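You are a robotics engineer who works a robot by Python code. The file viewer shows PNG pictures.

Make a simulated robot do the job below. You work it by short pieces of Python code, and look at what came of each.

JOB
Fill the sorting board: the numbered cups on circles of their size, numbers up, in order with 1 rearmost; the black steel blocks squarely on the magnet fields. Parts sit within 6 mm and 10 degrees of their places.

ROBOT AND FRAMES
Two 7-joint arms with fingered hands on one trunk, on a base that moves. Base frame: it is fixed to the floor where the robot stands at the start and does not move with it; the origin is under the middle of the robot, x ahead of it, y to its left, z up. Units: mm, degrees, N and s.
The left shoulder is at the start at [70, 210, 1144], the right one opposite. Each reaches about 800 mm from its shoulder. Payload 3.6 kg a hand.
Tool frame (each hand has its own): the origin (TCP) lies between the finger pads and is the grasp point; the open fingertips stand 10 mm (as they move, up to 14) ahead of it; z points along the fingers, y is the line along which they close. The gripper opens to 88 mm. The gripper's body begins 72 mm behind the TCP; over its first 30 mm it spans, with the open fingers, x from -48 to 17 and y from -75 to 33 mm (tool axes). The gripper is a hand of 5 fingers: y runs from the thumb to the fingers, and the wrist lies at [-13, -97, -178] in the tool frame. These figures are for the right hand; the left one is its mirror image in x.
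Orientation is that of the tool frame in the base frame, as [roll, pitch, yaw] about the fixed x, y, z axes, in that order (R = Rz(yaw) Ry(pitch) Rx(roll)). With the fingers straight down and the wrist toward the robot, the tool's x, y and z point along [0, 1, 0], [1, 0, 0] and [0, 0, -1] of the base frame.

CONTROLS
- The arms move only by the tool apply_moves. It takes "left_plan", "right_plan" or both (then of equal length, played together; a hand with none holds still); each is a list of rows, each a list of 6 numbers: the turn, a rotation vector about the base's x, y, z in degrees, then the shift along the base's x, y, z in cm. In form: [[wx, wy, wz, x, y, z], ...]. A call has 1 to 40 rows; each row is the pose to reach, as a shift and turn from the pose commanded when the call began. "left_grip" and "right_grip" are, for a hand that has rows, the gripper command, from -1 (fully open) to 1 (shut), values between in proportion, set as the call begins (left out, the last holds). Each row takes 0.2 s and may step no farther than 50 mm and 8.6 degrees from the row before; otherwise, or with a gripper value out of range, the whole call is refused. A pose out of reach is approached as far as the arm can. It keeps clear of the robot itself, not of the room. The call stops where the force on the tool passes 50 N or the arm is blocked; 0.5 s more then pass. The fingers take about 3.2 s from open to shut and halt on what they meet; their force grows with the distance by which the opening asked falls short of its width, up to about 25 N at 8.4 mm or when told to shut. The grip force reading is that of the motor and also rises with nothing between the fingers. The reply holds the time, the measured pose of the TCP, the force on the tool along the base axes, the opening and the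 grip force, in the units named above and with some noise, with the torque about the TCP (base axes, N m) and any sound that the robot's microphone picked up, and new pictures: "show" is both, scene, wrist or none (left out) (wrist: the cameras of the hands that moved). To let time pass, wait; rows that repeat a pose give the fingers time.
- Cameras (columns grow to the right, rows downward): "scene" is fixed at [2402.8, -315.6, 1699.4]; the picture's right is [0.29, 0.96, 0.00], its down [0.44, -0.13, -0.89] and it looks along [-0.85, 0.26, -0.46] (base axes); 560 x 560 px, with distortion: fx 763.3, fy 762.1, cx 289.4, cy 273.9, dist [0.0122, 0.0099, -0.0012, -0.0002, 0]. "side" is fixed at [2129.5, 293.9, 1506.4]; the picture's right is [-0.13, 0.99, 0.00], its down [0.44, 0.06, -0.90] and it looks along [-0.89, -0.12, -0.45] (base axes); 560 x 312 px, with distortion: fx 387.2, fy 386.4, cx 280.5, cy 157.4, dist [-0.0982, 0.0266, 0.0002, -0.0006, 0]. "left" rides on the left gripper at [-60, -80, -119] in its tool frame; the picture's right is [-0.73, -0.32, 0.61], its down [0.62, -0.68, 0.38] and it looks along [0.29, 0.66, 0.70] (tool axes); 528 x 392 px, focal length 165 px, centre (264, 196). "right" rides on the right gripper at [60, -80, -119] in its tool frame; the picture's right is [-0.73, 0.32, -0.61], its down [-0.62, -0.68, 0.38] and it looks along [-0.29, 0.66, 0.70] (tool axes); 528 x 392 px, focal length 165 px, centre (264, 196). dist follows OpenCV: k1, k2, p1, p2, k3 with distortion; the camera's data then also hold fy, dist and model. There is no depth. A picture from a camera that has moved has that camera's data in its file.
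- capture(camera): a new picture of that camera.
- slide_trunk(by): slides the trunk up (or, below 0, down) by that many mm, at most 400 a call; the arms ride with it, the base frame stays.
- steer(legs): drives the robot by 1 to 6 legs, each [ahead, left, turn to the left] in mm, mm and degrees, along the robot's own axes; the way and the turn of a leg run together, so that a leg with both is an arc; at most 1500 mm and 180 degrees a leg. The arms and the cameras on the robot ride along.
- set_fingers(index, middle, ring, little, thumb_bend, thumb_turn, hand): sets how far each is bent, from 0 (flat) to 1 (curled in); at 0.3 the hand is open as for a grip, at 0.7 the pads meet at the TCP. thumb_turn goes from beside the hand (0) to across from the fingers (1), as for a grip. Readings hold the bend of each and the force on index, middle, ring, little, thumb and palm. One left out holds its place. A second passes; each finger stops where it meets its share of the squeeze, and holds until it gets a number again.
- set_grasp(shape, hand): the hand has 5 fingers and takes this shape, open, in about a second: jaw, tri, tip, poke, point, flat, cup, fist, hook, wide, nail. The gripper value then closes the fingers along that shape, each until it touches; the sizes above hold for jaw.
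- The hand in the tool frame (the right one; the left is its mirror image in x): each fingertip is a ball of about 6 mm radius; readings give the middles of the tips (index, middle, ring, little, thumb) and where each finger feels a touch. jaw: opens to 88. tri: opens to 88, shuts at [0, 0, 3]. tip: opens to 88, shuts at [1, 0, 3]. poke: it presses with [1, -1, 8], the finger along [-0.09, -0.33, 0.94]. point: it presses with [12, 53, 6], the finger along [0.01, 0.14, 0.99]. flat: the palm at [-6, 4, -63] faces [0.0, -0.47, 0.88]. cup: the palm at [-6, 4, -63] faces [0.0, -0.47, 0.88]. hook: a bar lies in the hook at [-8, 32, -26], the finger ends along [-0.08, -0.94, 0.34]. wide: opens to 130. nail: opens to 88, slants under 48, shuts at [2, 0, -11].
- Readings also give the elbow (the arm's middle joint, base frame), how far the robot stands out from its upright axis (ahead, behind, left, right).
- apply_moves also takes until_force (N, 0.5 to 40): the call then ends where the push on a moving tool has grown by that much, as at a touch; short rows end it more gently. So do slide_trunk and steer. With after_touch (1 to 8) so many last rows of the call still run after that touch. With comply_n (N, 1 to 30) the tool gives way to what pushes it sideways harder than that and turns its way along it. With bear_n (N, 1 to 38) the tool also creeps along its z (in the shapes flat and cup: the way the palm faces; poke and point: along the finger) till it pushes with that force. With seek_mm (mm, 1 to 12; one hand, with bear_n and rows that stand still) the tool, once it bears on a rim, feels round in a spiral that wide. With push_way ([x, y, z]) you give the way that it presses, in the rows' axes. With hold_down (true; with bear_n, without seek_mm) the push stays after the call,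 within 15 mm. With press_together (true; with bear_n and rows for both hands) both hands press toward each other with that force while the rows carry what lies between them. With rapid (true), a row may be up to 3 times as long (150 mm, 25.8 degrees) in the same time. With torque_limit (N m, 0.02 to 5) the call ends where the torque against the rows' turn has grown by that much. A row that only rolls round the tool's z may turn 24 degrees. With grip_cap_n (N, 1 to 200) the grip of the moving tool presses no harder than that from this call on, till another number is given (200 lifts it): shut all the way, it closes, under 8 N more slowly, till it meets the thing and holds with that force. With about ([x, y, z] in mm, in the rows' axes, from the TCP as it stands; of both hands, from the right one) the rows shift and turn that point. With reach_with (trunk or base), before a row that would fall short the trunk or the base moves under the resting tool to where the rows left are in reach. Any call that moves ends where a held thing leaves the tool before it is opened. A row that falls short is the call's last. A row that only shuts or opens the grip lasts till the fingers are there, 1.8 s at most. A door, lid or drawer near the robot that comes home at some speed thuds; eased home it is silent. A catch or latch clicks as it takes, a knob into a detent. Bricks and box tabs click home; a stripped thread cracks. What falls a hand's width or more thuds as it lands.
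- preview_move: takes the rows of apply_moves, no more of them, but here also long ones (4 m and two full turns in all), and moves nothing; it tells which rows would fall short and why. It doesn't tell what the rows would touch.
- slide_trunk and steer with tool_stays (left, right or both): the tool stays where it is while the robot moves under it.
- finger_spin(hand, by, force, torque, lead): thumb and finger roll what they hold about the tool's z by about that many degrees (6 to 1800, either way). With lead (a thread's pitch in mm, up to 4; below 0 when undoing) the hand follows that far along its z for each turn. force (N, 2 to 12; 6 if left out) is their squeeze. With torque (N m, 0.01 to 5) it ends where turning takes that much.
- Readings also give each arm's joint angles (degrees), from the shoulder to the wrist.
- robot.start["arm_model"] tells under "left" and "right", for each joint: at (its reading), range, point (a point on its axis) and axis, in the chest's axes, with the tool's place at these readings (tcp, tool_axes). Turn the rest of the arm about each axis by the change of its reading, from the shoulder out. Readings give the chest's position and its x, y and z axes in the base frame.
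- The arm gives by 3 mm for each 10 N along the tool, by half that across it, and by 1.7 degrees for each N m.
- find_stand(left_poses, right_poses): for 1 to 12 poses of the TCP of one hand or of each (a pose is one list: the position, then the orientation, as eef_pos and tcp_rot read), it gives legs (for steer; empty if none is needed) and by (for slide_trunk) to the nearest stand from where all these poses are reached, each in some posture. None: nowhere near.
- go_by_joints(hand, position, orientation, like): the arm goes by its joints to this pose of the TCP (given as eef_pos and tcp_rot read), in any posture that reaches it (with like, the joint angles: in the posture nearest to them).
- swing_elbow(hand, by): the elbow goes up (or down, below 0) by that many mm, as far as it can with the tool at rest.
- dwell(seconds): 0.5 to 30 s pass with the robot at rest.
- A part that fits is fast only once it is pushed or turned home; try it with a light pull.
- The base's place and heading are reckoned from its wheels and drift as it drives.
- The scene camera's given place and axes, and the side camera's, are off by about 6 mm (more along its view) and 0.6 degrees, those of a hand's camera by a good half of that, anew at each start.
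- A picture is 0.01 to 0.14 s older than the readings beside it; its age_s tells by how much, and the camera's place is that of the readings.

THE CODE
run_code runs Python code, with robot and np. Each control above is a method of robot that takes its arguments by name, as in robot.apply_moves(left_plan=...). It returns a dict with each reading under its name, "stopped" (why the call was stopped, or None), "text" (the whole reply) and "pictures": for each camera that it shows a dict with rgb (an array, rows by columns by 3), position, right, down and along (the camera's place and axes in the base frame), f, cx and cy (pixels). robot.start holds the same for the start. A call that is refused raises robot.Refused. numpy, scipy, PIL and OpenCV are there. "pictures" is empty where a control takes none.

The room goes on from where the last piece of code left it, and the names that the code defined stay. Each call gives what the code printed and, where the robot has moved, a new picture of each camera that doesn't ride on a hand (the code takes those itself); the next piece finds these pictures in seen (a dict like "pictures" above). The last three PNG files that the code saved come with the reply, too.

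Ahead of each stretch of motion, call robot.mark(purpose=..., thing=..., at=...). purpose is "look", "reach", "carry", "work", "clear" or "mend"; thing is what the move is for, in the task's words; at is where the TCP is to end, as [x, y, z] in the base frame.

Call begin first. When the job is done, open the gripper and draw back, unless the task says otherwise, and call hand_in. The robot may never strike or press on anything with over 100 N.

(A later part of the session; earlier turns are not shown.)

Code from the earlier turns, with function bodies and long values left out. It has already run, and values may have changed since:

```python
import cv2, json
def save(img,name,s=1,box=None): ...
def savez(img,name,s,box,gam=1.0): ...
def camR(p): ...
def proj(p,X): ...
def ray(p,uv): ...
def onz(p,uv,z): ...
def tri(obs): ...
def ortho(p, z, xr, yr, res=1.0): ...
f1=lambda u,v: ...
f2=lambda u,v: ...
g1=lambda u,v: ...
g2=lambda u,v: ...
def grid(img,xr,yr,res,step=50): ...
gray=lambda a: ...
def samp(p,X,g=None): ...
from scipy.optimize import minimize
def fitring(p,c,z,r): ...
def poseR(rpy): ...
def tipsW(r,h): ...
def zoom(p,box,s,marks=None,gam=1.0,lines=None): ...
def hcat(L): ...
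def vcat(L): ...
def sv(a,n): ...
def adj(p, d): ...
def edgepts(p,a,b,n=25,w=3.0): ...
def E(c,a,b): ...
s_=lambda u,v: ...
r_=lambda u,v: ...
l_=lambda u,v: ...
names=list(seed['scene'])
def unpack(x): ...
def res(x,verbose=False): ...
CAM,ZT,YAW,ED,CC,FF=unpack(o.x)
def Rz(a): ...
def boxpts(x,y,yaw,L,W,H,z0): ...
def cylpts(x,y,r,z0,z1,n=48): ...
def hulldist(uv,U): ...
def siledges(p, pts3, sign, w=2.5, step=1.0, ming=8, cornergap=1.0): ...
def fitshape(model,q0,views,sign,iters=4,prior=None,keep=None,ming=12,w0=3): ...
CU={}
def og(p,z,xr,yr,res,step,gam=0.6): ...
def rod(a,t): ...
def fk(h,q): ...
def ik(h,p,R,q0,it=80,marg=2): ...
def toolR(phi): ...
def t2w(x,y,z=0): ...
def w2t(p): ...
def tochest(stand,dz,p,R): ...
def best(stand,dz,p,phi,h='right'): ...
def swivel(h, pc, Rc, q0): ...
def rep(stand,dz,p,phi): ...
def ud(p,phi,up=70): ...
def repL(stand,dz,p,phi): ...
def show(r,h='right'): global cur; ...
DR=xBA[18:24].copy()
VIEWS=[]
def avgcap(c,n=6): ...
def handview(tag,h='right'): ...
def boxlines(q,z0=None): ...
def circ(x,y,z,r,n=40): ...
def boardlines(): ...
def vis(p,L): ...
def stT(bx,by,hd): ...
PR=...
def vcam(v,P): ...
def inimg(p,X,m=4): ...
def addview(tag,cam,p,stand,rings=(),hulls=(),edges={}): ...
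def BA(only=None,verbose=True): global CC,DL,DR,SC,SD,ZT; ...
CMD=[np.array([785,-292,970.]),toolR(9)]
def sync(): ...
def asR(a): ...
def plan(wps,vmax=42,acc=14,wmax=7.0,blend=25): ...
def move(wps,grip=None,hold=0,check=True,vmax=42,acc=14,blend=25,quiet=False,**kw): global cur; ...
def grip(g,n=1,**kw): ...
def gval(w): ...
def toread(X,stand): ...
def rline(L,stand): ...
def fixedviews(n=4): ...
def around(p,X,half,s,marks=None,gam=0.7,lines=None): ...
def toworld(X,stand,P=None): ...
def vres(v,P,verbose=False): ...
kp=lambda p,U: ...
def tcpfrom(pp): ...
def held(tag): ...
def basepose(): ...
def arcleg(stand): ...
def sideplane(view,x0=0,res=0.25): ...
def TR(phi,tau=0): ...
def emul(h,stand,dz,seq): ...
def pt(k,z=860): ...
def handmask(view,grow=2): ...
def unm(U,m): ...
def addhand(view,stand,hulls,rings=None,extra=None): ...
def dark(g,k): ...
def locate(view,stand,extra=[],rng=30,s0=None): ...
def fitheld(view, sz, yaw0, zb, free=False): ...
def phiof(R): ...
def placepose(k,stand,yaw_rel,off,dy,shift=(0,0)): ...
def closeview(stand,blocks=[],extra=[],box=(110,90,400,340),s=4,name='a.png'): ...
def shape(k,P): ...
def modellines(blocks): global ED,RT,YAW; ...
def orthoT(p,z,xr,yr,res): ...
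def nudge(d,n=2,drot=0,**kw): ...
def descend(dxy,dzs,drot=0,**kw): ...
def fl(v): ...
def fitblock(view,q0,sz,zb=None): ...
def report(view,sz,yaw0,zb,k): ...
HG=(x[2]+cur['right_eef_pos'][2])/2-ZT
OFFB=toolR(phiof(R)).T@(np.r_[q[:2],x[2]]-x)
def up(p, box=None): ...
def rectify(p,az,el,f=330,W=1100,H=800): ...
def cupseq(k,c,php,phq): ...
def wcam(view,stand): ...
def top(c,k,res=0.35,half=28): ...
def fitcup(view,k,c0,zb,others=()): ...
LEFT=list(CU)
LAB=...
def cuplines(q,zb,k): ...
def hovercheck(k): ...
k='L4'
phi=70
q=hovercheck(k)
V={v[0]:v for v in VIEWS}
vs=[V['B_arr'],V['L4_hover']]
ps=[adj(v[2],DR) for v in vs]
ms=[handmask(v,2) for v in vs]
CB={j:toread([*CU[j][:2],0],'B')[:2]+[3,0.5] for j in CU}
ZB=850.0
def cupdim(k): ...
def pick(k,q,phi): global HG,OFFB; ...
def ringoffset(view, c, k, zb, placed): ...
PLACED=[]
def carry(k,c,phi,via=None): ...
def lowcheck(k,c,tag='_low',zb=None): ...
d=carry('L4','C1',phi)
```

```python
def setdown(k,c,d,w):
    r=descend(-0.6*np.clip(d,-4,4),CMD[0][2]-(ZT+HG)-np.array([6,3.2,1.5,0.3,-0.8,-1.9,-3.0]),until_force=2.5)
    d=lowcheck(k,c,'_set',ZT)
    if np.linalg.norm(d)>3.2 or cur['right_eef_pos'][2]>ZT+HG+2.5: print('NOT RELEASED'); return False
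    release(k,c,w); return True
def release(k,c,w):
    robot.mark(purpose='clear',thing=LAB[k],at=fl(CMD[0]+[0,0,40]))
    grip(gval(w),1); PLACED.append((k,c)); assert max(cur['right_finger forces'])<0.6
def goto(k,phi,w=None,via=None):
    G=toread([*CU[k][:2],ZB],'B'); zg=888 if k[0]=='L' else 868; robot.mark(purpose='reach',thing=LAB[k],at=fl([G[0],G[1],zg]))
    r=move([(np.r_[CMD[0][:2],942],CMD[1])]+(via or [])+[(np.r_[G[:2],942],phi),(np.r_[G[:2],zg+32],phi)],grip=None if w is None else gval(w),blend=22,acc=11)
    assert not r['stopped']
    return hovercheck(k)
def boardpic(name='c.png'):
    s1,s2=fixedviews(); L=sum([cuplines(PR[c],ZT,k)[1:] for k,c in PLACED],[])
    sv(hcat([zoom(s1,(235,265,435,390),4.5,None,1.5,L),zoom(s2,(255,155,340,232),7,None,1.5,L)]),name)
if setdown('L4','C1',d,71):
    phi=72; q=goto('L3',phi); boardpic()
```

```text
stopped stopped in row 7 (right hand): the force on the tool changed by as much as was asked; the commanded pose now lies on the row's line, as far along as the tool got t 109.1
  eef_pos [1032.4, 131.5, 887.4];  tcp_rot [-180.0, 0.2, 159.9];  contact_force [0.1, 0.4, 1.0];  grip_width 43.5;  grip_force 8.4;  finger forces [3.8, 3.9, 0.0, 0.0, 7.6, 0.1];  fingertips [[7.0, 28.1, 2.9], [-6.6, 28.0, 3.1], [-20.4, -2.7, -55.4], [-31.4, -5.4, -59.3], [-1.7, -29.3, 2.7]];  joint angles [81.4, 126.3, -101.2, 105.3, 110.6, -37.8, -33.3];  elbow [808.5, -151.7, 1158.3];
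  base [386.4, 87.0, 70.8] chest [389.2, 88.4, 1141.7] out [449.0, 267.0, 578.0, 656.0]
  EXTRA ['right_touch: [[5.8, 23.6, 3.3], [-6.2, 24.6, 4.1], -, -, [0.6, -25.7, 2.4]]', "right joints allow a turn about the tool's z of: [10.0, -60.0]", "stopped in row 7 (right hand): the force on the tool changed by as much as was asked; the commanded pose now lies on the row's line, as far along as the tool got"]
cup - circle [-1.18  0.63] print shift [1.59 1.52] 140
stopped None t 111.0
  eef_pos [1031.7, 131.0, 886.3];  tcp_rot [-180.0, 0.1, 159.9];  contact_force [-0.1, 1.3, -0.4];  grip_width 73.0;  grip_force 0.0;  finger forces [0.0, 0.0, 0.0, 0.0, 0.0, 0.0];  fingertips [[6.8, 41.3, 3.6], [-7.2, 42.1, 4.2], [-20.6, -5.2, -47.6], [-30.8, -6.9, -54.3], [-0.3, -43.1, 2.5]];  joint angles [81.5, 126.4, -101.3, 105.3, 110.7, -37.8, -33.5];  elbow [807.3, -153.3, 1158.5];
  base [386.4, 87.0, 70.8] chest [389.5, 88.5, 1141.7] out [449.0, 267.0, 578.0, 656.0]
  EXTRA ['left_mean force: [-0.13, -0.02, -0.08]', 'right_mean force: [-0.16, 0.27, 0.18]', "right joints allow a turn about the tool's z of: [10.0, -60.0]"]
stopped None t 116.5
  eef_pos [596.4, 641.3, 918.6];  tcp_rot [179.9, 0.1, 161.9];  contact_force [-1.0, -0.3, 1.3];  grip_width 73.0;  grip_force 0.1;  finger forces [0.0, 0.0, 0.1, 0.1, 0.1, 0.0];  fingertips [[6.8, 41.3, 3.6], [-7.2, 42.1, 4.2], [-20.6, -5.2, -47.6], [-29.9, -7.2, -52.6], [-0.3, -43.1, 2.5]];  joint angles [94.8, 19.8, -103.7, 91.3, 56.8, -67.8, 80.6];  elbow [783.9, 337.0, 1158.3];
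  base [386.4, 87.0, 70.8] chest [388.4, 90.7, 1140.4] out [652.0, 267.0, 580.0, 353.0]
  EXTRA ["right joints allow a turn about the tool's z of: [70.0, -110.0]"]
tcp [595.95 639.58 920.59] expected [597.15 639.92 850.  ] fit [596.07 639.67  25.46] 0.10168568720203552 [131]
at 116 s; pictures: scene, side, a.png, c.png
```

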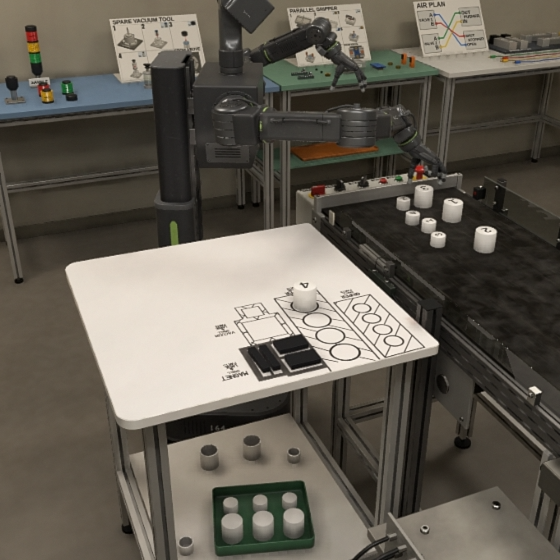

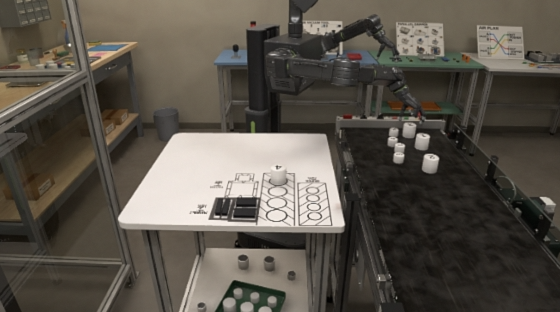

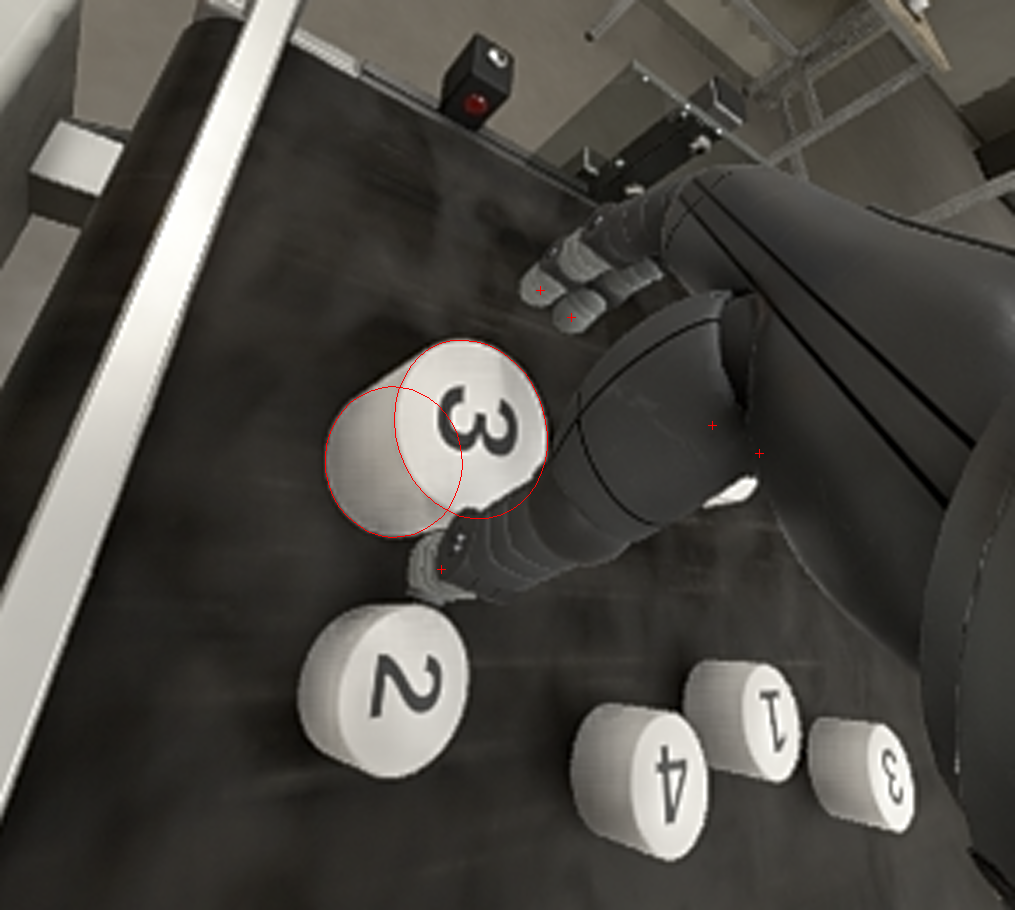

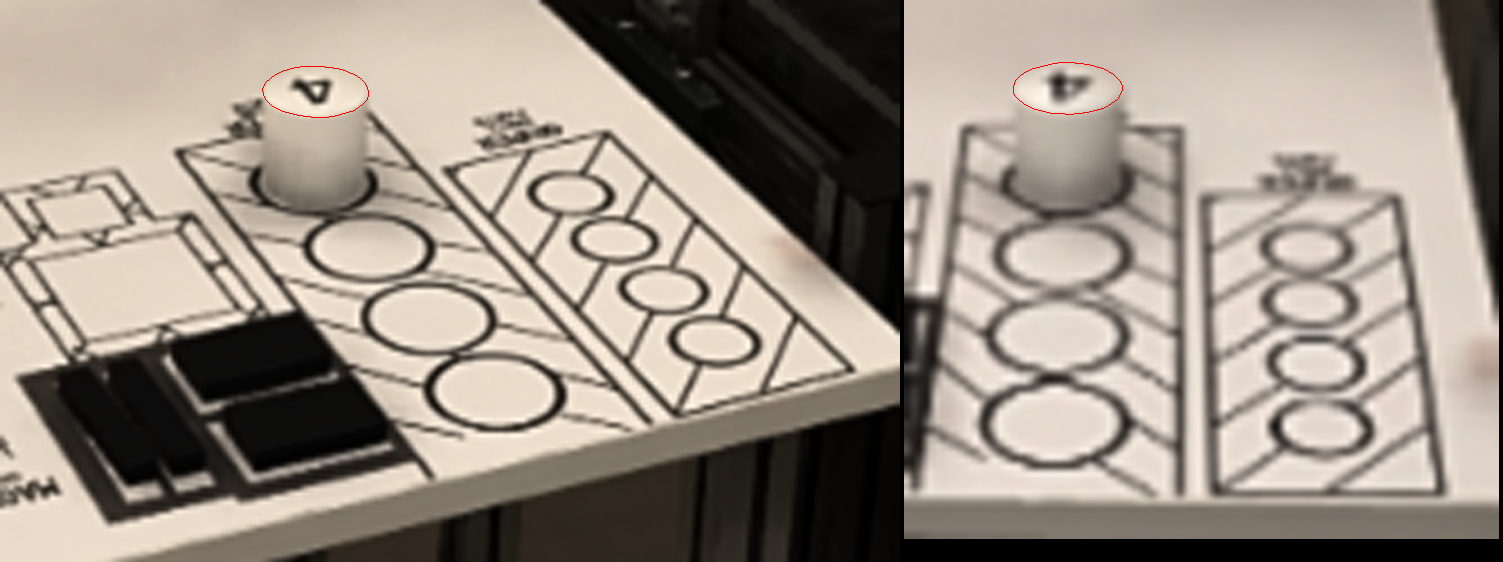

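```python
if pick('L3',q,phi):
    d=carry('L3','C2',phi)
    if np.linalg.norm(d)<4.5 and setdown('L3','C2',d,70):
        phi=66; q=goto('L2',phi); boardpic()
```

```text
stopped None t 120.3
  eef_pos [596.9, 641.1, 888.4];  tcp_rot [179.9, 0.1, 161.9];  contact_force [0.4, -0.1, 0.3];  grip_width 42.9;  grip_force 8.4;  finger forces [3.5, 4.6, 0.1, 0.1, 7.9, 0.0];  fingertips [[7.0, 26.3, 2.7], [-7.0, 26.1, 3.1], [-20.8, -6.6, -51.8], [-29.5, -7.2, -57.4], [-0.2, -31.5, 2.2]];  joint angles [92.0, 18.9, -106.0, 89.9, 53.5, -65.2, 82.8];  elbow [779.9, 343.7, 1141.4];
  base [386.4, 87.0, 70.8] chest [388.4, 90.7, 1140.8] out [646.0, 267.0, 580.0, 350.0]
  EXTRA ['left_mean force: [0.0, -0.05, -0.05]', 'right_mean force: [-0.03, 0.02, 0.08]', 'right_touch: [[7.1, 21.5, 3.3], [-6.1, 23.0, 2.3], -, -, [1.5, -27.2, 1.8]]', "right joints allow a turn about the tool's z of: [70.0, -110.0]"]
tcp [597.25 641.9  888.58] cup [596.6  640.36  25.59] in hand [ 0.15 -1.66 -0.  ] 0.10265080869709209 [91]
stopped None t 126.3
  eef_pos [1097.2, 137.7, 897.6];  tcp_rot [179.9, 0.0, 161.9];  contact_force [0.4, -0.7, 0.0];  grip_width 43.0;  grip_force 7.8;  finger forces [3.4, 4.6, 0.0, 0.1, 7.8, 0.1];  fingertips [[6.9, 24.6, 2.6], [-7.0, 26.1, 3.1], [-21.2, -4.1, -53.3], [-30.8, -5.2, -59.0], [-1.5, -31.5, 2.1]];  joint angles [113.8, 120.6, -109.6, 86.9, 100.4, -60.1, -39.0];  elbow [833.8, -118.3, 1078.1];
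  base [386.4, 87.0, 70.8] chest [389.6, 89.3, 1141.3] out [449.0, 267.0, 578.0, 718.0]
  EXTRA ['right_touch: [[7.3, 21.1, 2.3], [-6.4, 21.4, 3.7], -, -, [0.1, -27.0, 2.3]]', "right joints allow a turn about the tool's z of: [90.0, -40.0]"]
cup - circle [-1.51  0.57] print shift [0.55 1.73] 337
stopped None t 128.2
  eef_pos [1099.8, 138.8, 888.3];  tcp_rot [179.9, 0.0, 161.9];  contact_force [0.6, 1.3, 2.1];  grip_width 43.0;  grip_force 7.8;  finger forces [4.0, 4.5, 0.0, 0.0, 7.9, 0.1];  fingertips [[6.9, 24.6, 2.6], [-7.0, 26.1, 3.1], [-21.2, -4.1, -53.3], [-30.8, -5.2, -59.0], [0.5, -30.5, 2.7]];  joint angles [114.3, 120.4, -111.6, 85.9, 101.0, -58.7, -40.3];  elbow [836.3, -117.6, 1076.9];
  base [386.4, 87.0, 70.8] chest [389.3, 89.4, 1141.4] out [449.0, 267.0, 578.0, 720.0]
  EXTRA ['right_touch: [[8.4, 22.2, 3.0], [-6.2, 22.2, 2.6], -, -, [1.6, -26.4, 3.4]]', "right joints allow a turn about the tool's z of: [90.0, -40.0]"]
cup - circle [ 0.1  -0.05] print shift [1.09 1.16] 332
stopped None t 129.8
  eef_pos [1099.7, 136.9, 887.1];  tcp_rot [179.9, 0.0, 161.9];  contact_force [-0.4, -0.2, 0.5];  grip_width 70.8;  grip_force 0.0;  finger forces [0.1, 0.1, 0.1, 0.0, 0.1, 0.0];  fingertips [[8.0, 40.8, 2.9], [-7.3, 41.0, 2.6], [-21.3, -5.6, -48.2], [-31.1, -6.4, -53.3], [0.9, -42.6, 3.7]];  joint angles [114.3, 120.4, -111.7, 85.8, 101.0, -58.6, -40.4];  elbow [836.3, -117.6, 1076.9];
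  base [386.4, 87.0, 70.8] chest [389.6, 89.3, 1141.3] out [449.0, 267.0, 578.0, 720.0]
  EXTRA ['left_mean force: [0.12, -0.09, 0.05]', 'right_mean force: [0.14, 0.08, 0.7]', "right joints allow a turn about the tool's z of: [90.0, -40.0]"]
stopped None t 135.0
  eef_pos [901.1, 657.2, 920.1];  tcp_rot [180.0, 0.0, 156.0];  contact_force [0.7, 0.3, -0.1];  grip_width 70.8;  grip_force 0.1;  finger forces [0.1, 0.0, 0.1, 0.0, 0.0, 0.0];  fingertips [[8.0, 40.8, 2.9], [-7.3, 41.0, 2.6], [-21.2, -6.1, -46.0], [-29.9, -6.9, -52.4], [0.9, -42.6, 3.7]];  joint angles [96.0, 37.3, -111.2, 60.5, 81.6, -44.9, 36.3];  elbow [854.8, 272.4, 1156.3];
  base [386.4, 87.0, 70.8] chest [389.6, 90.7, 1141.3] out [769.0, 267.0, 579.0, 444.0]
  EXTRA ["right joints allow a turn about the tool's z of: [70.0, -50.0]"]
tcp [902.46 657.24 920.48] expected [902.03 656.63 850.  ] fit [901.66 656.7   25.59] 0.10029730266934678 [132]
at 135 s; pictures: scene, side, b.png, a.png, c.png
```

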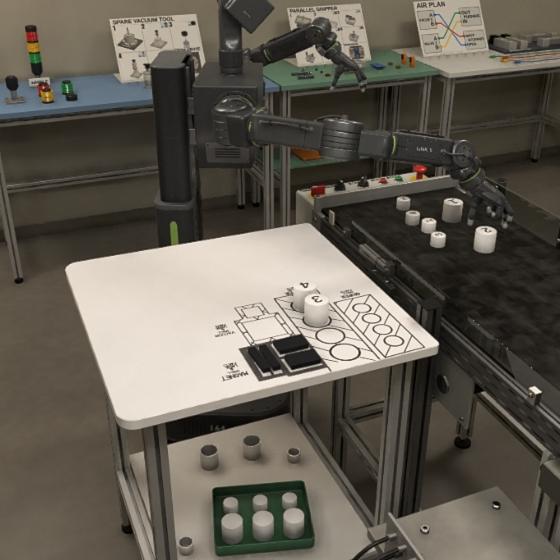

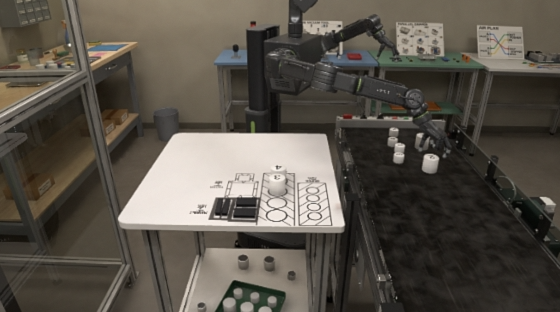

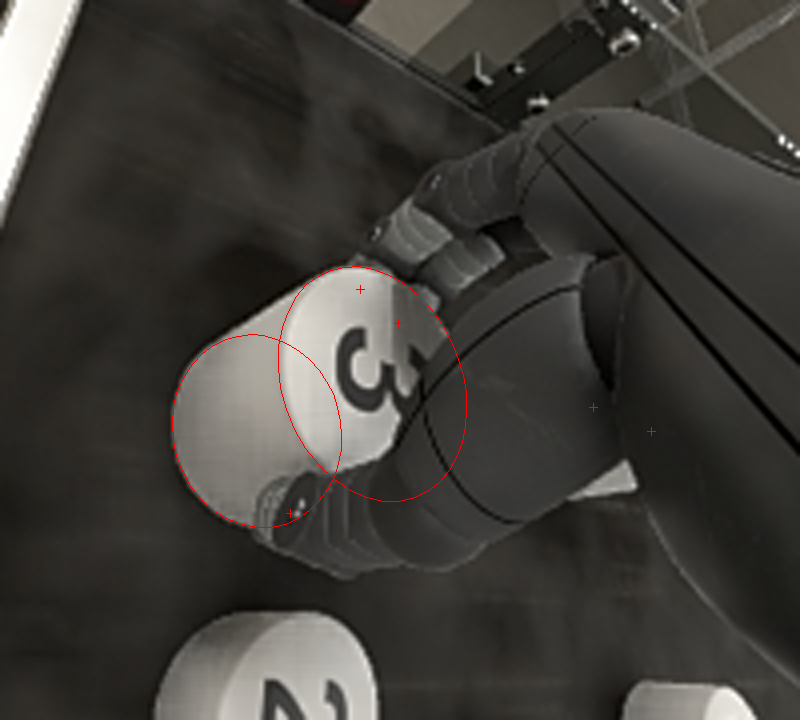

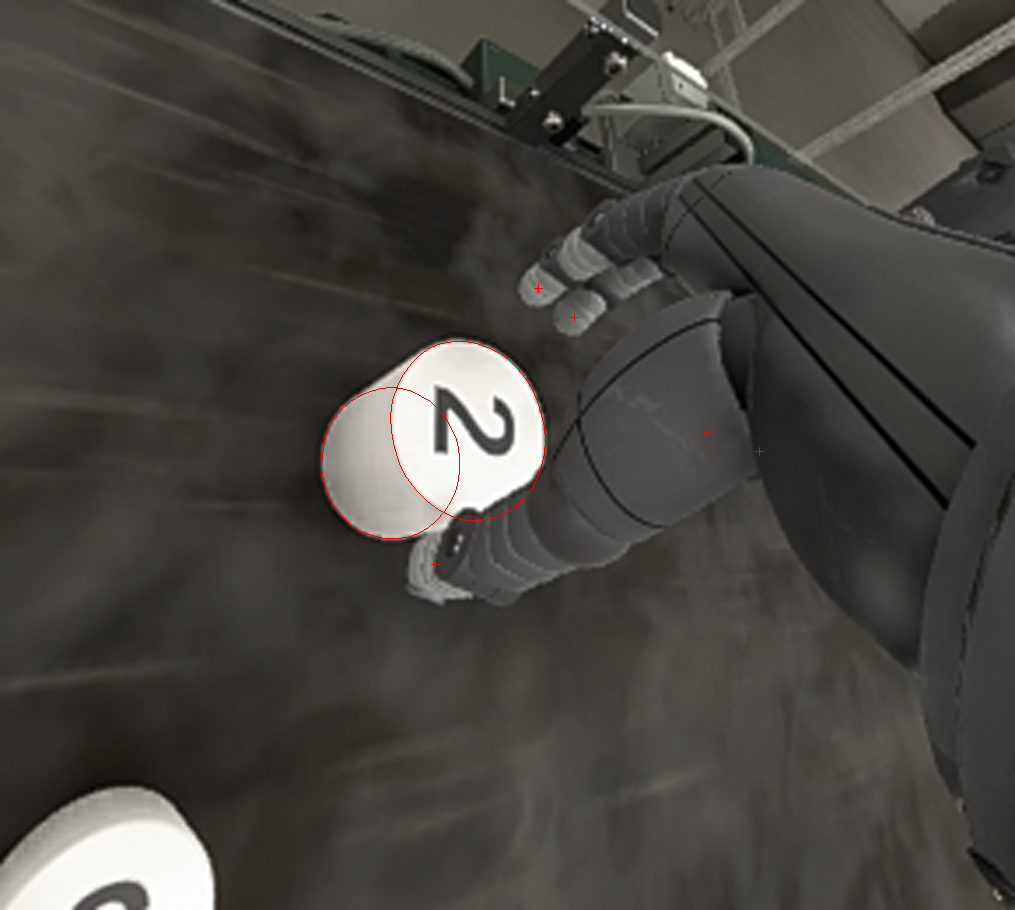

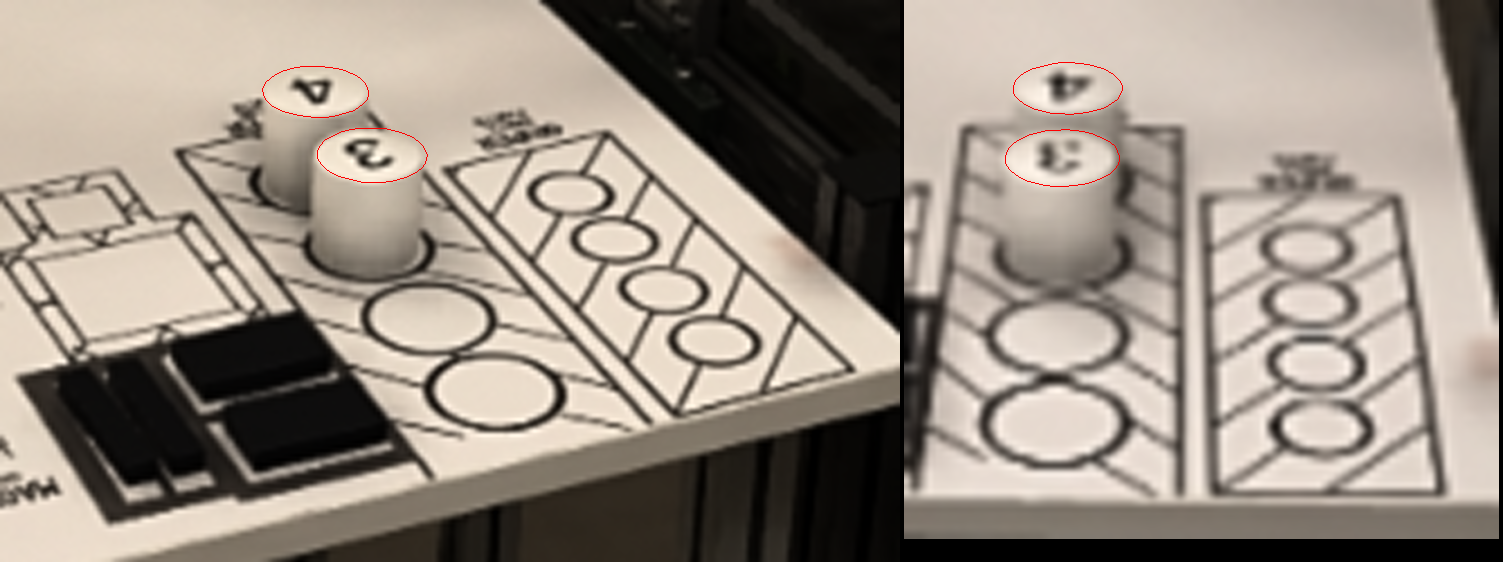

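```python
if pick('L2',q,phi):
    d=carry('L2','C3',phi)
    if np.linalg.norm(d)<4.5 and setdown('L2','C3',d,70):
        here=lambda seq,dz=0:emul('right',basepose(),cur['chest position'][2]-1143.3+dz,[(np.r_[CMD[0][:2],max(942,CMD[0][2])+dz],CMD[1])]+[(toread(p_,'B'),a_) for p_,a_ in seq])
        phi=54; t=here(cupseq('L1','C4',phi,phi)); print(t)
        if t.startswith('every'): q=goto('L1',phi); boardpic()
```

```text
stopped None t 138.6
  eef_pos [902.6, 657.7, 888.5];  tcp_rot [180.0, 0.0, 156.0];  contact_force [0.2, 0.4, 0.3];  grip_width 44.1;  grip_force 8.1;  finger forces [4.1, 3.5, 0.0, 0.0, 7.4, 0.0];  fingertips [[7.0, 25.2, 3.0], [-6.0, 25.8, 2.5], [-20.4, -6.1, -51.4], [-30.3, -6.9, -56.0], [0.3, -32.2, 2.7]];  joint angles [92.3, 36.5, -111.0, 58.8, 79.8, -41.9, 37.2];  elbow [850.9, 279.9, 1138.2];
  base [386.4, 87.0, 70.8] chest [389.6, 90.7, 1141.3] out [762.0, 267.0, 579.0, 440.0]
  EXTRA ['left_mean force: [0.01, -0.01, -0.09]', 'right_mean force: [0.12, -0.04, 0.06]', 'right_touch: [[5.9, 21.5, 4.2], [-5.7, 22.4, 3.1], -, -, [-0.3, -27.7, 2.9]]', "right joints allow a turn about the tool's z of: [60.0, -40.0]"]
tcp [902.25 657.02 887.97] cup [901.23 655.2   25.64] in hand [ 0.19 -2.08 -0.  ] 0.09941521226984307 [91]
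stopped None t 144.2
  eef_pos [1164.1, 144.4, 898.2];  tcp_rot [180.0, -0.1, 156.0];  contact_force [-0.4, 0.2, -1.2];  grip_width 44.1;  grip_force 8.3;  finger forces [3.9, 3.4, 0.0, 0.0, 7.5, 0.0];  fingertips [[7.5, 25.0, 2.4], [-7.7, 25.3, 3.1], [-21.5, -3.1, -55.1], [-31.2, -4.6, -59.2], [0.3, -32.2, 2.7]];  joint angles [116.5, 109.4, -114.8, 67.5, 106.2, -57.9, -42.8];  elbow [870.9, -73.7, 1092.7];
  base [386.4, 87.0, 70.8] chest [390.3, 88.0, 1139.6] out [449.0, 267.0, 577.0, 771.0]
  EXTRA ['right_touch: [[6.5, 20.8, 3.7], [-6.7, 21.7, 2.8], -, -, [-0.5, -27.8, 2.5]]', "right joints allow a turn about the tool's z of: [100.0, -30.0]"]
cup - circle [-1.3   0.19] print shift [1.87 2.23] 530
stopped None t 145.9
  eef_pos [1163.8, 142.5, 889.1];  tcp_rot [179.9, 0.0, 156.0];  contact_force [0.2, 0.6, 1.1];  grip_width 43.5;  grip_force 8.0;  finger forces [4.0, 3.7, 0.0, 0.0, 7.6, 0.0];  fingertips [[7.5, 25.0, 2.4], [-7.4, 25.9, 4.6], [-21.5, -3.1, -55.1], [-31.2, -4.6, -59.2], [0.3, -32.2, 2.7]];  joint angles [117.1, 109.0, -117.3, 66.4, 107.8, -56.3, -44.3];  elbow [869.2, -74.5, 1093.6];
  base [386.4, 87.0, 70.8] chest [389.9, 88.0, 1139.7] out [449.0, 267.0, 578.0, 772.0]
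  EXTRA ['right_touch: [[6.7, 20.6, 3.3], [-5.5, 22.3, 4.0], -, -, [-0.6, -27.4, 3.1]]', "right joints allow a turn about the tool's z of: [100.0, -30.0]"]
cup - circle [-0.08  0.22] print shift [1.07 0.45] 532
stopped None t 147.5
  eef_pos [1164.4, 142.9, 887.0];  tcp_rot [180.0, -0.1, 156.0];  contact_force [-0.4, -0.4, -0.4];  grip_width 72.8;  grip_force 0.1;  finger forces [0.1, 0.0, 0.0, 0.1, 0.0, 0.1];  fingertips [[6.3, 40.8, 3.8], [-7.7, 40.9, 3.7], [-20.8, -6.9, -47.6], [-31.3, -7.4, -53.1], [0.4, -42.3, 3.5]];  joint angles [117.1, 109.0, -117.5, 66.3, 107.9, -56.2, -44.4];  elbow [869.2, -74.5, 1093.6];
  base [386.4, 87.0, 70.8] chest [390.3, 88.0, 1139.6] out [449.0, 267.0, 577.0, 772.0]
  EXTRA ['left_mean force: [-0.17, 0.07, -0.12]', 'right_mean force: [-0.04, 0.13, 0.6]', "right joints allow a turn about the tool's z of: [100.0, -30.0]"]
every row is in reach
stopped None t 153.2
  eef_pos [712.6, 670.6, 919.9];  tcp_rot [180.0, 0.2, 144.1];  contact_force [0.5, 1.0, -0.4];  grip_width 72.8;  grip_force 0.1;  finger forces [0.0, 0.1, 0.0, 0.0, 0.0, 0.0];  fingertips [[7.2, 40.3, 4.6], [-7.7, 40.9, 3.7], [-20.8, -6.9, -47.6], [-30.6, -7.6, -51.7], [0.4, -42.3, 3.5]];  joint angles [96.3, 23.1, -107.9, 77.7, 61.3, -66.6, 81.5];  elbow [797.5, 326.8, 1161.7];
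  base [386.4, 87.0, 70.8] chest [389.4, 90.6, 1140.3] out [716.0, 267.0, 579.0, 379.0]
  EXTRA ["right joints allow a turn about the tool's z of: [50.0, -100.0]"]
tcp [712.21 670.01 919.21] expected [711.69 669.21 850.  ] fit [710.1  669.4   25.48] 0.10204088763591557 [135]
at 153 s; pictures: scene, side, b.png, a.png, c.png
```

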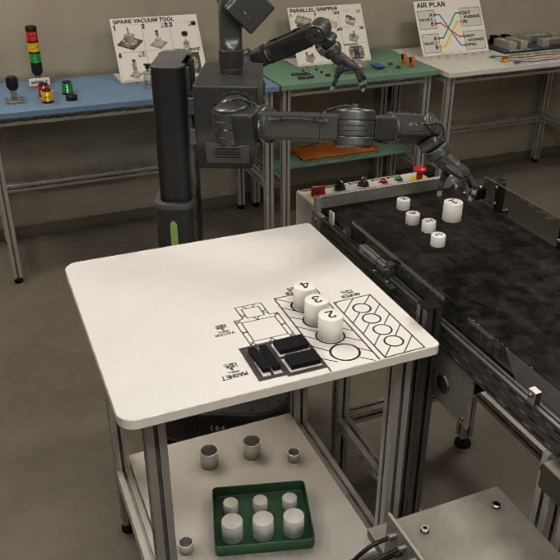

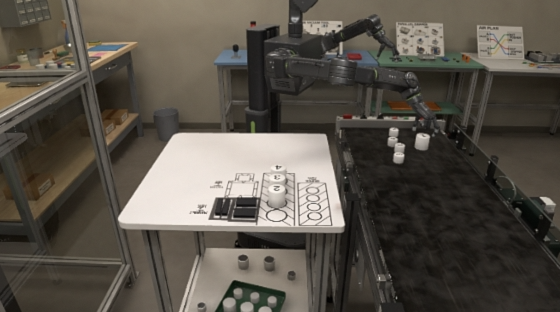

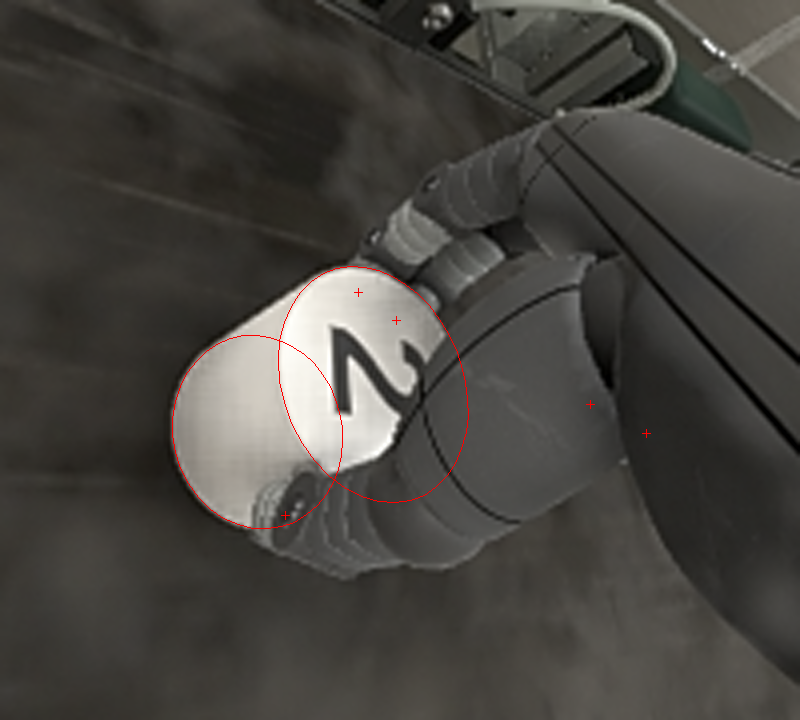

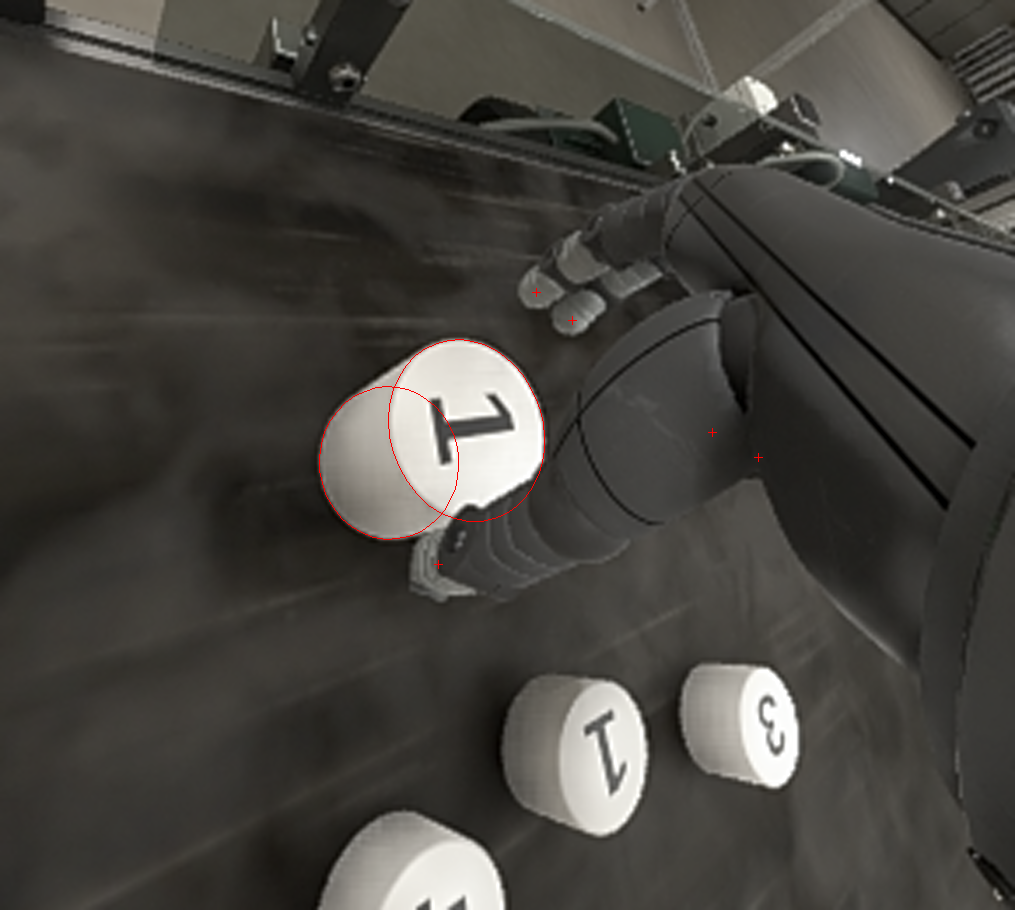

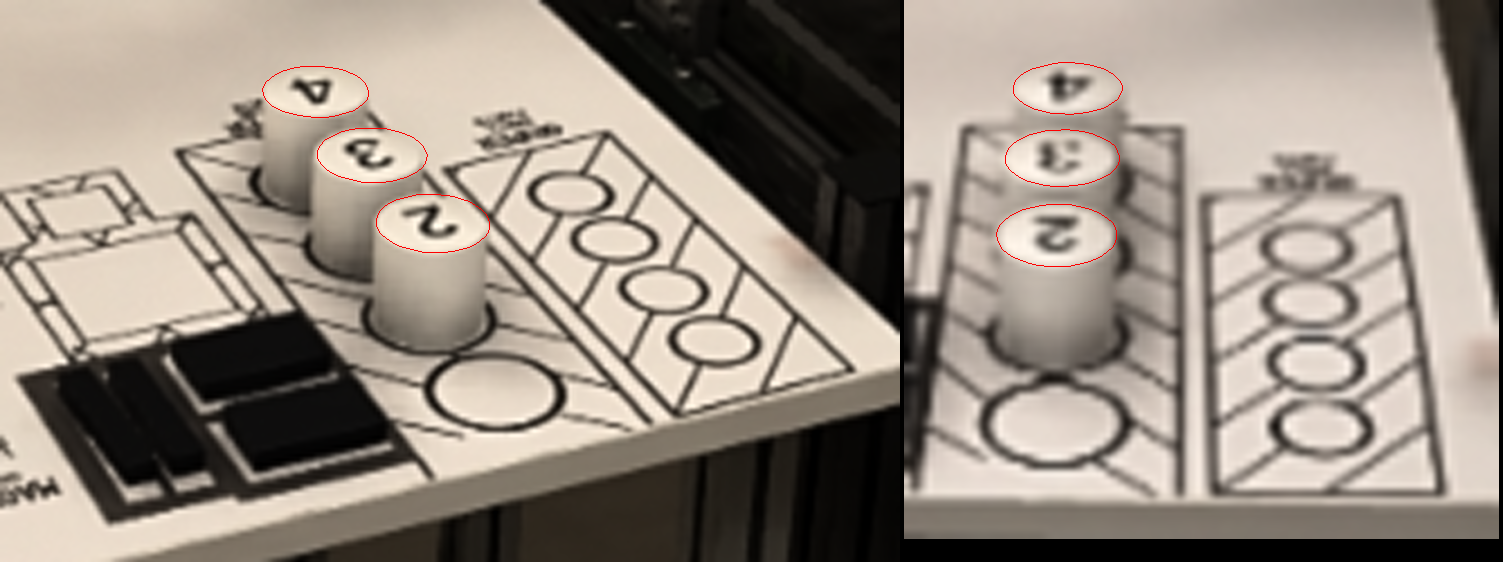

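```python
if pick('L1',q,phi):
    d=carry('L1','C4',phi)
    if np.linalg.norm(d)<4.5 and setdown('L1','C4',d,67):
        V={v[0]:v for v in VIEWS}
        sv(vcat([hcat([top(wcam(V[t],'B'),k,0.2,24) for k in ['Sa','Sb','Sc','Sd']]) for t in ['L4_hover','L3_hover','L1_hover']]),'c.png')
        for k,c,opts in [('Sb','c1',[(40,130),(30,120),(20,110),(10,100)]),('Sd','c2',[(30,120),(20,110),(10,100),(0,90)]),('Sa','c3',[(70,70)]),('Sc','c4',[(0,90),(-10,80),(-20,70),(-30,60),(-40,50)])]:
            for a_,b_ in opts: print(k,a_,b_,here(cupseq(k,c,a_,b_)))
```

```text
stopped None t 157.4
  eef_pos [710.0, 670.4, 888.1];  tcp_rot [180.0, 0.2, 144.1];  contact_force [-0.5, 0.4, 0.7];  grip_width 43.4;  grip_force 7.4;  finger forces [3.4, 3.5, 0.1, 0.1, 6.9, 0.1];  fingertips [[7.0, 21.4, 2.1], [-6.2, 23.0, 3.1], [-21.2, -6.5, -52.6], [-29.3, -5.8, -56.7], [0.8, -34.5, 3.3]];  joint angles [93.8, 21.9, -110.4, 76.5, 59.2, -63.7, 84.3];  elbow [792.5, 330.9, 1149.5];
  base [386.4, 87.0, 70.8] chest [389.1, 91.6, 1141.0] out [707.0, 267.0, 579.0, 374.0]
  EXTRA ['left_mean force: [-0.27, 0.06, 0.05]', 'right_mean force: [-0.04, -0.01, 0.1]', 'right_touch: [[4.8, 18.6, 3.5], [-7.1, 18.6, 3.5], -, -, [0.4, -29.2, 2.3]]', "right joints allow a turn about the tool's z of: [60.0, -100.0]"]
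tcp [710.91 670.46 889.34] cup [710.47 665.97  26.46] in hand [-2.27 -3.9  -0.  ] 0.10733859073530994 [89]
stopped None t 163.9
  eef_pos [1227.6, 150.9, 898.8];  tcp_rot [180.0, 0.1, 144.1];  contact_force [-0.1, 0.8, 0.2];  grip_width 43.3;  grip_force 7.6;  finger forces [3.1, 3.6, 0.1, 0.1, 6.8, 0.0];  fingertips [[8.0, 21.7, 2.6], [-6.2, 23.0, 3.1], [-21.4, -4.5, -55.3], [-30.9, -5.4, -58.7], [0.8, -34.5, 3.3]];  joint angles [108.4, 94.5, -121.7, 46.0, 123.2, -49.7, -43.7];  elbow [904.0, -15.5, 1126.3];
  base [386.4, 87.0, 70.8] chest [390.0, 87.7, 1140.9] out [450.0, 267.0, 577.0, 825.0]
  EXTRA ['right_touch: [[6.5, 19.4, 2.8], [-7.4, 18.9, 2.6], -, -, [-0.3, -30.0, 2.1]]', "right joints allow a turn about the tool's z of: [120.0, -10.0]"]
cup - circle [-1.49 -0.6 ] print shift [0.77 2.53] 456
stopped None t 165.7
  eef_pos [1228.1, 153.0, 887.9];  tcp_rot [180.0, 0.1, 144.1];  contact_force [-0.3, -0.1, 0.7];  grip_width 43.3;  grip_force 8.4;  finger forces [3.0, 3.7, 0.1, 0.0, 6.8, 0.0];  fingertips [[8.0, 21.7, 2.6], [-6.2, 23.0, 3.1], [-21.4, -4.5, -55.3], [-30.9, -5.4, -58.7], [0.8, -34.5, 3.3]];  joint angles [107.0, 93.3, -125.1, 44.8, 128.8, -47.5, -46.2];  elbow [907.0, -6.8, 1126.3];
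  base [386.4, 87.0, 70.8] chest [390.0, 87.8, 1140.9] out [450.0, 267.0, 577.0, 825.0]
  EXTRA ['right_touch: [[5.9, 18.8, 2.8], [-6.9, 19.7, 3.3], -, -, [0.5, -30.7, 2.1]]', "right joints allow a turn about the tool's z of: [120.0, 0.0]"]
cup - circle [-1.14  0.36] print shift [1.1  2.91] 444
stopped None t 167.4
  eef_pos [1228.0, 152.9, 887.9];  tcp_rot [180.0, 0.1, 144.1];  contact_force [0.4, 0.0, 1.1];  grip_width 67.3;  grip_force 0.0;  finger forces [0.1, 0.0, 0.1, 0.1, 0.0, 0.1];  fingertips [[7.9, 38.8, 3.4], [-7.1, 38.7, 1.9], [-20.3, -6.2, -49.3], [-30.5, -6.9, -52.3], [0.2, -39.4, 2.7]];  joint angles [107.0, 93.3, -125.1, 44.8, 128.8, -47.5, -46.2];  elbow [907.0, -6.8, 1126.3];
  base [386.4, 87.0, 70.8] chest [389.9, 87.7, 1140.9] out [449.0, 267.0, 577.0, 825.0]
  EXTRA ['left_mean force: [-0.04, 0.13, 0.07]', 'right_mean force: [-0.03, 0.22, -0.11]', "right joints allow a turn about the tool's z of: [120.0, 0.0]"]
Sb 40 130 right hand would fall short: row 5 (row 5: joint 6 at its end (1 is at the shoulder); short by 27.0 mm and 5.0 degrees; another posture of the arm rea
Sb 30 120 every row is in reach
Sb 20 110 every row is in reach
Sb 10 100 every row is in reach
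Sd 30 120 right hand would fall short: row 6 (row 6: joint 1, 5 at its end (1 is at the shoulder); short by 24.0 mm and 0.0 degrees; another posture of the arm 
Sd 20 110 every row is in reach
Sd 10 100 every row is in reach
Sd 0 90 every row is in reach
Sa 70 70 every row is in reach
Sc 0 90 right hand would fall short: row 5, 6, 7 (row 5: the arm is stretched; short by 26.0 mm and 4.0 degrees; no clear posture reaches the last pose from h
Sc -10 80 right hand would fall short: row 5, 6, 7 (row 5: the arm is stretched; short by 9.0 mm and 1.0 degrees; no clear posture reaches the last pose from he
Sc -20 70 right hand would fall short: row 4 (row 4: joint 3, 6 at its end (1 is at the shoulder); short by 11.0 mm and 1.0 degrees; another posture of the arm 
Sc -30 60 right hand would fall short: row 2, 3, 4 (row 2: joint 3, 6 at its end (1 is at the shoulder); short by 60.0 mm and 8.0 degrees; another posture of th
Sc -40 50 right hand would fall short: row 2, 3, 4, 5 (row 2: joint 2, 6 at its end (1 is at the shoulder); short by 151.0 mm and 23.0 degrees; another posture
at 167 s; pictures: scene, side, b.png, a.png, c.png
```

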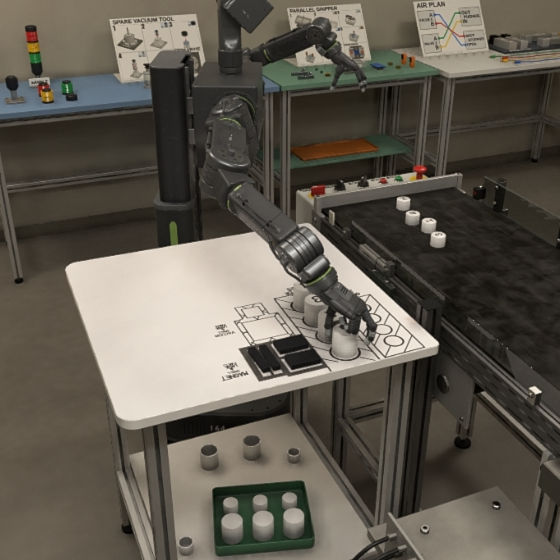

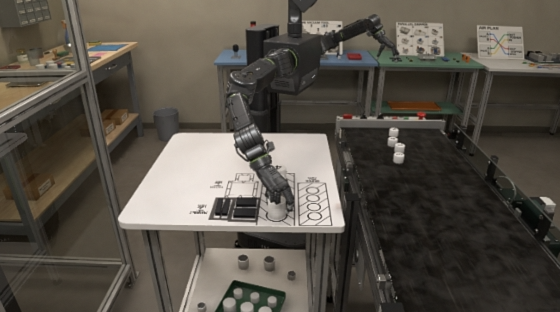

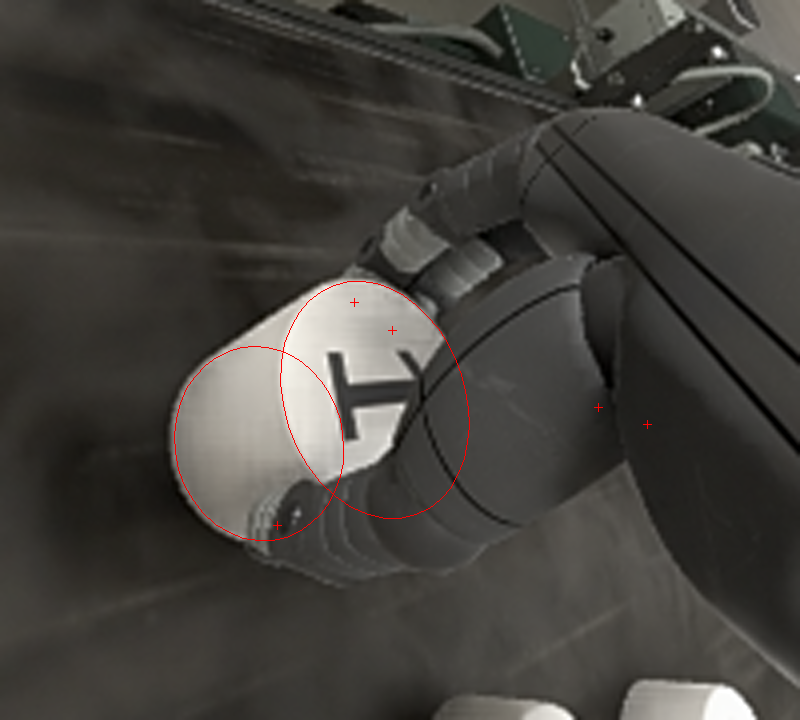

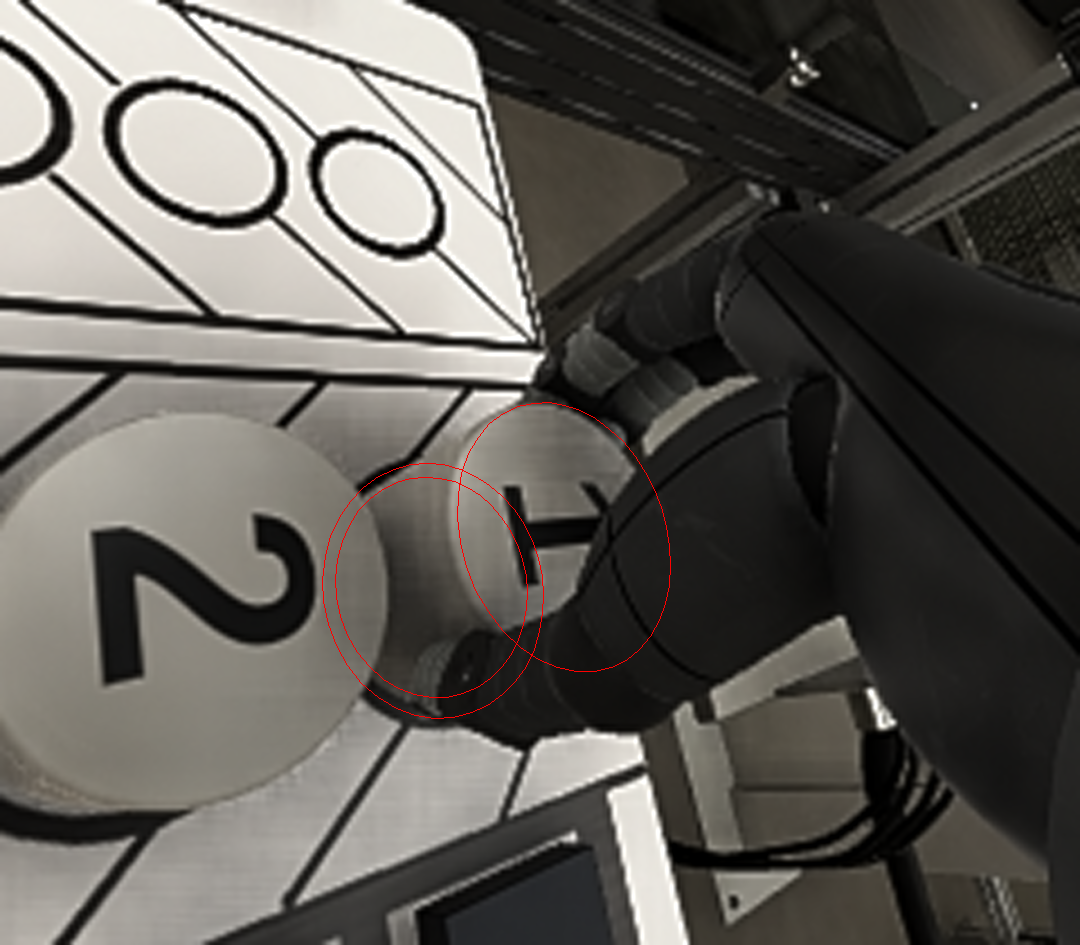

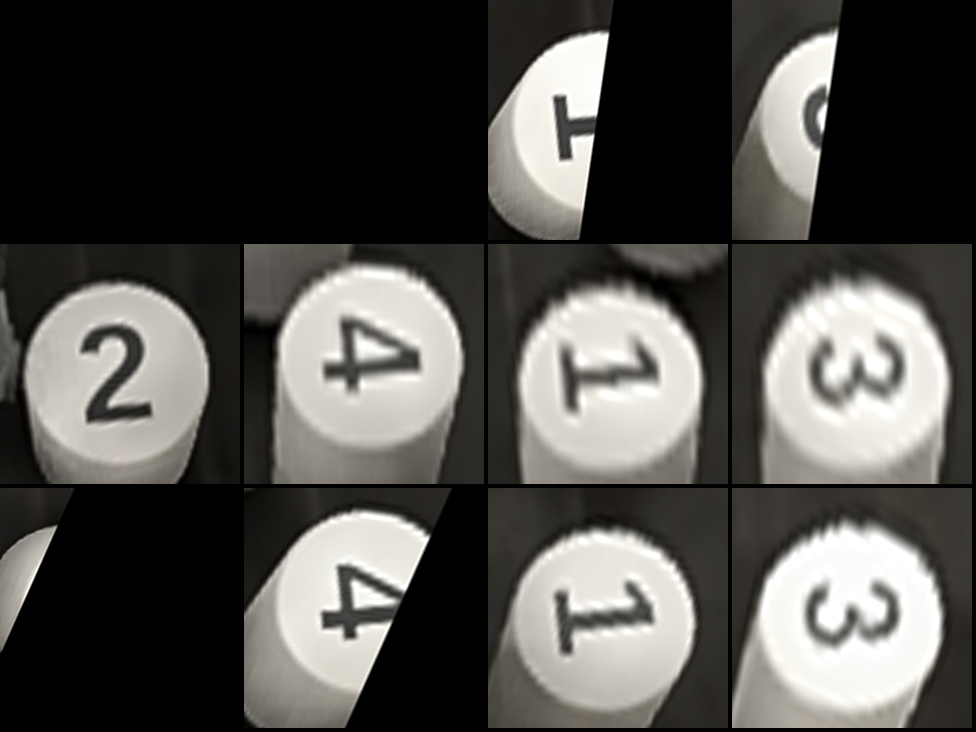

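```python
def smallseq(k,c,a_,b_):
    a=toread(np.r_[CU[k][:2],868],'B'); b=toread(np.r_[PR[c],868],'B'); u=(b-a)/np.linalg.norm(b-a); m=a_+(b_-a_)*0.15
    return [(a+u*60+[0,0,70],m),(a+[0,0,52],a_),(a,a_),(a+[0,0,48],a_),(a+u*80+[0,0,70],m),(b+[0,0,70],b_),(b,b_),(b+[0,0,70],b_)]
def here2(seq): return emul('right',basepose(),cur['chest position'][2]-1143.3,[(np.r_[CMD[0][:2],max(942,CMD[0][2])],CMD[1])]+seq)
for a_,b_ in [(-12,74),(-14,74),(-16,72),(-18,70),(-20,70)]:
    print(a_,b_,here2(smallseq('Sc','c4',a_,b_)+smallseq('Sa','c3',85,85)))
print(here2(smallseq('Sd','c2',8,98)+smallseq('Sb','c1',15,105)))
```

```text
-12 74 right hand would fall short: row 8 (row 8: the arm is stretched; short by 36.0 mm and 0.0 degrees; another posture of the arm reaches the last pose; w
-14 74 right hand would fall short: row 8 (row 8: the arm is stretched; short by 36.0 mm and 0.0 degrees; another posture of the arm reaches the last pose; w
-16 72 every row is in reach
-18 70 every row is in reach
-20 70 every row is in reach
every row is in reach
at 167 s; pictures: scene, side
```

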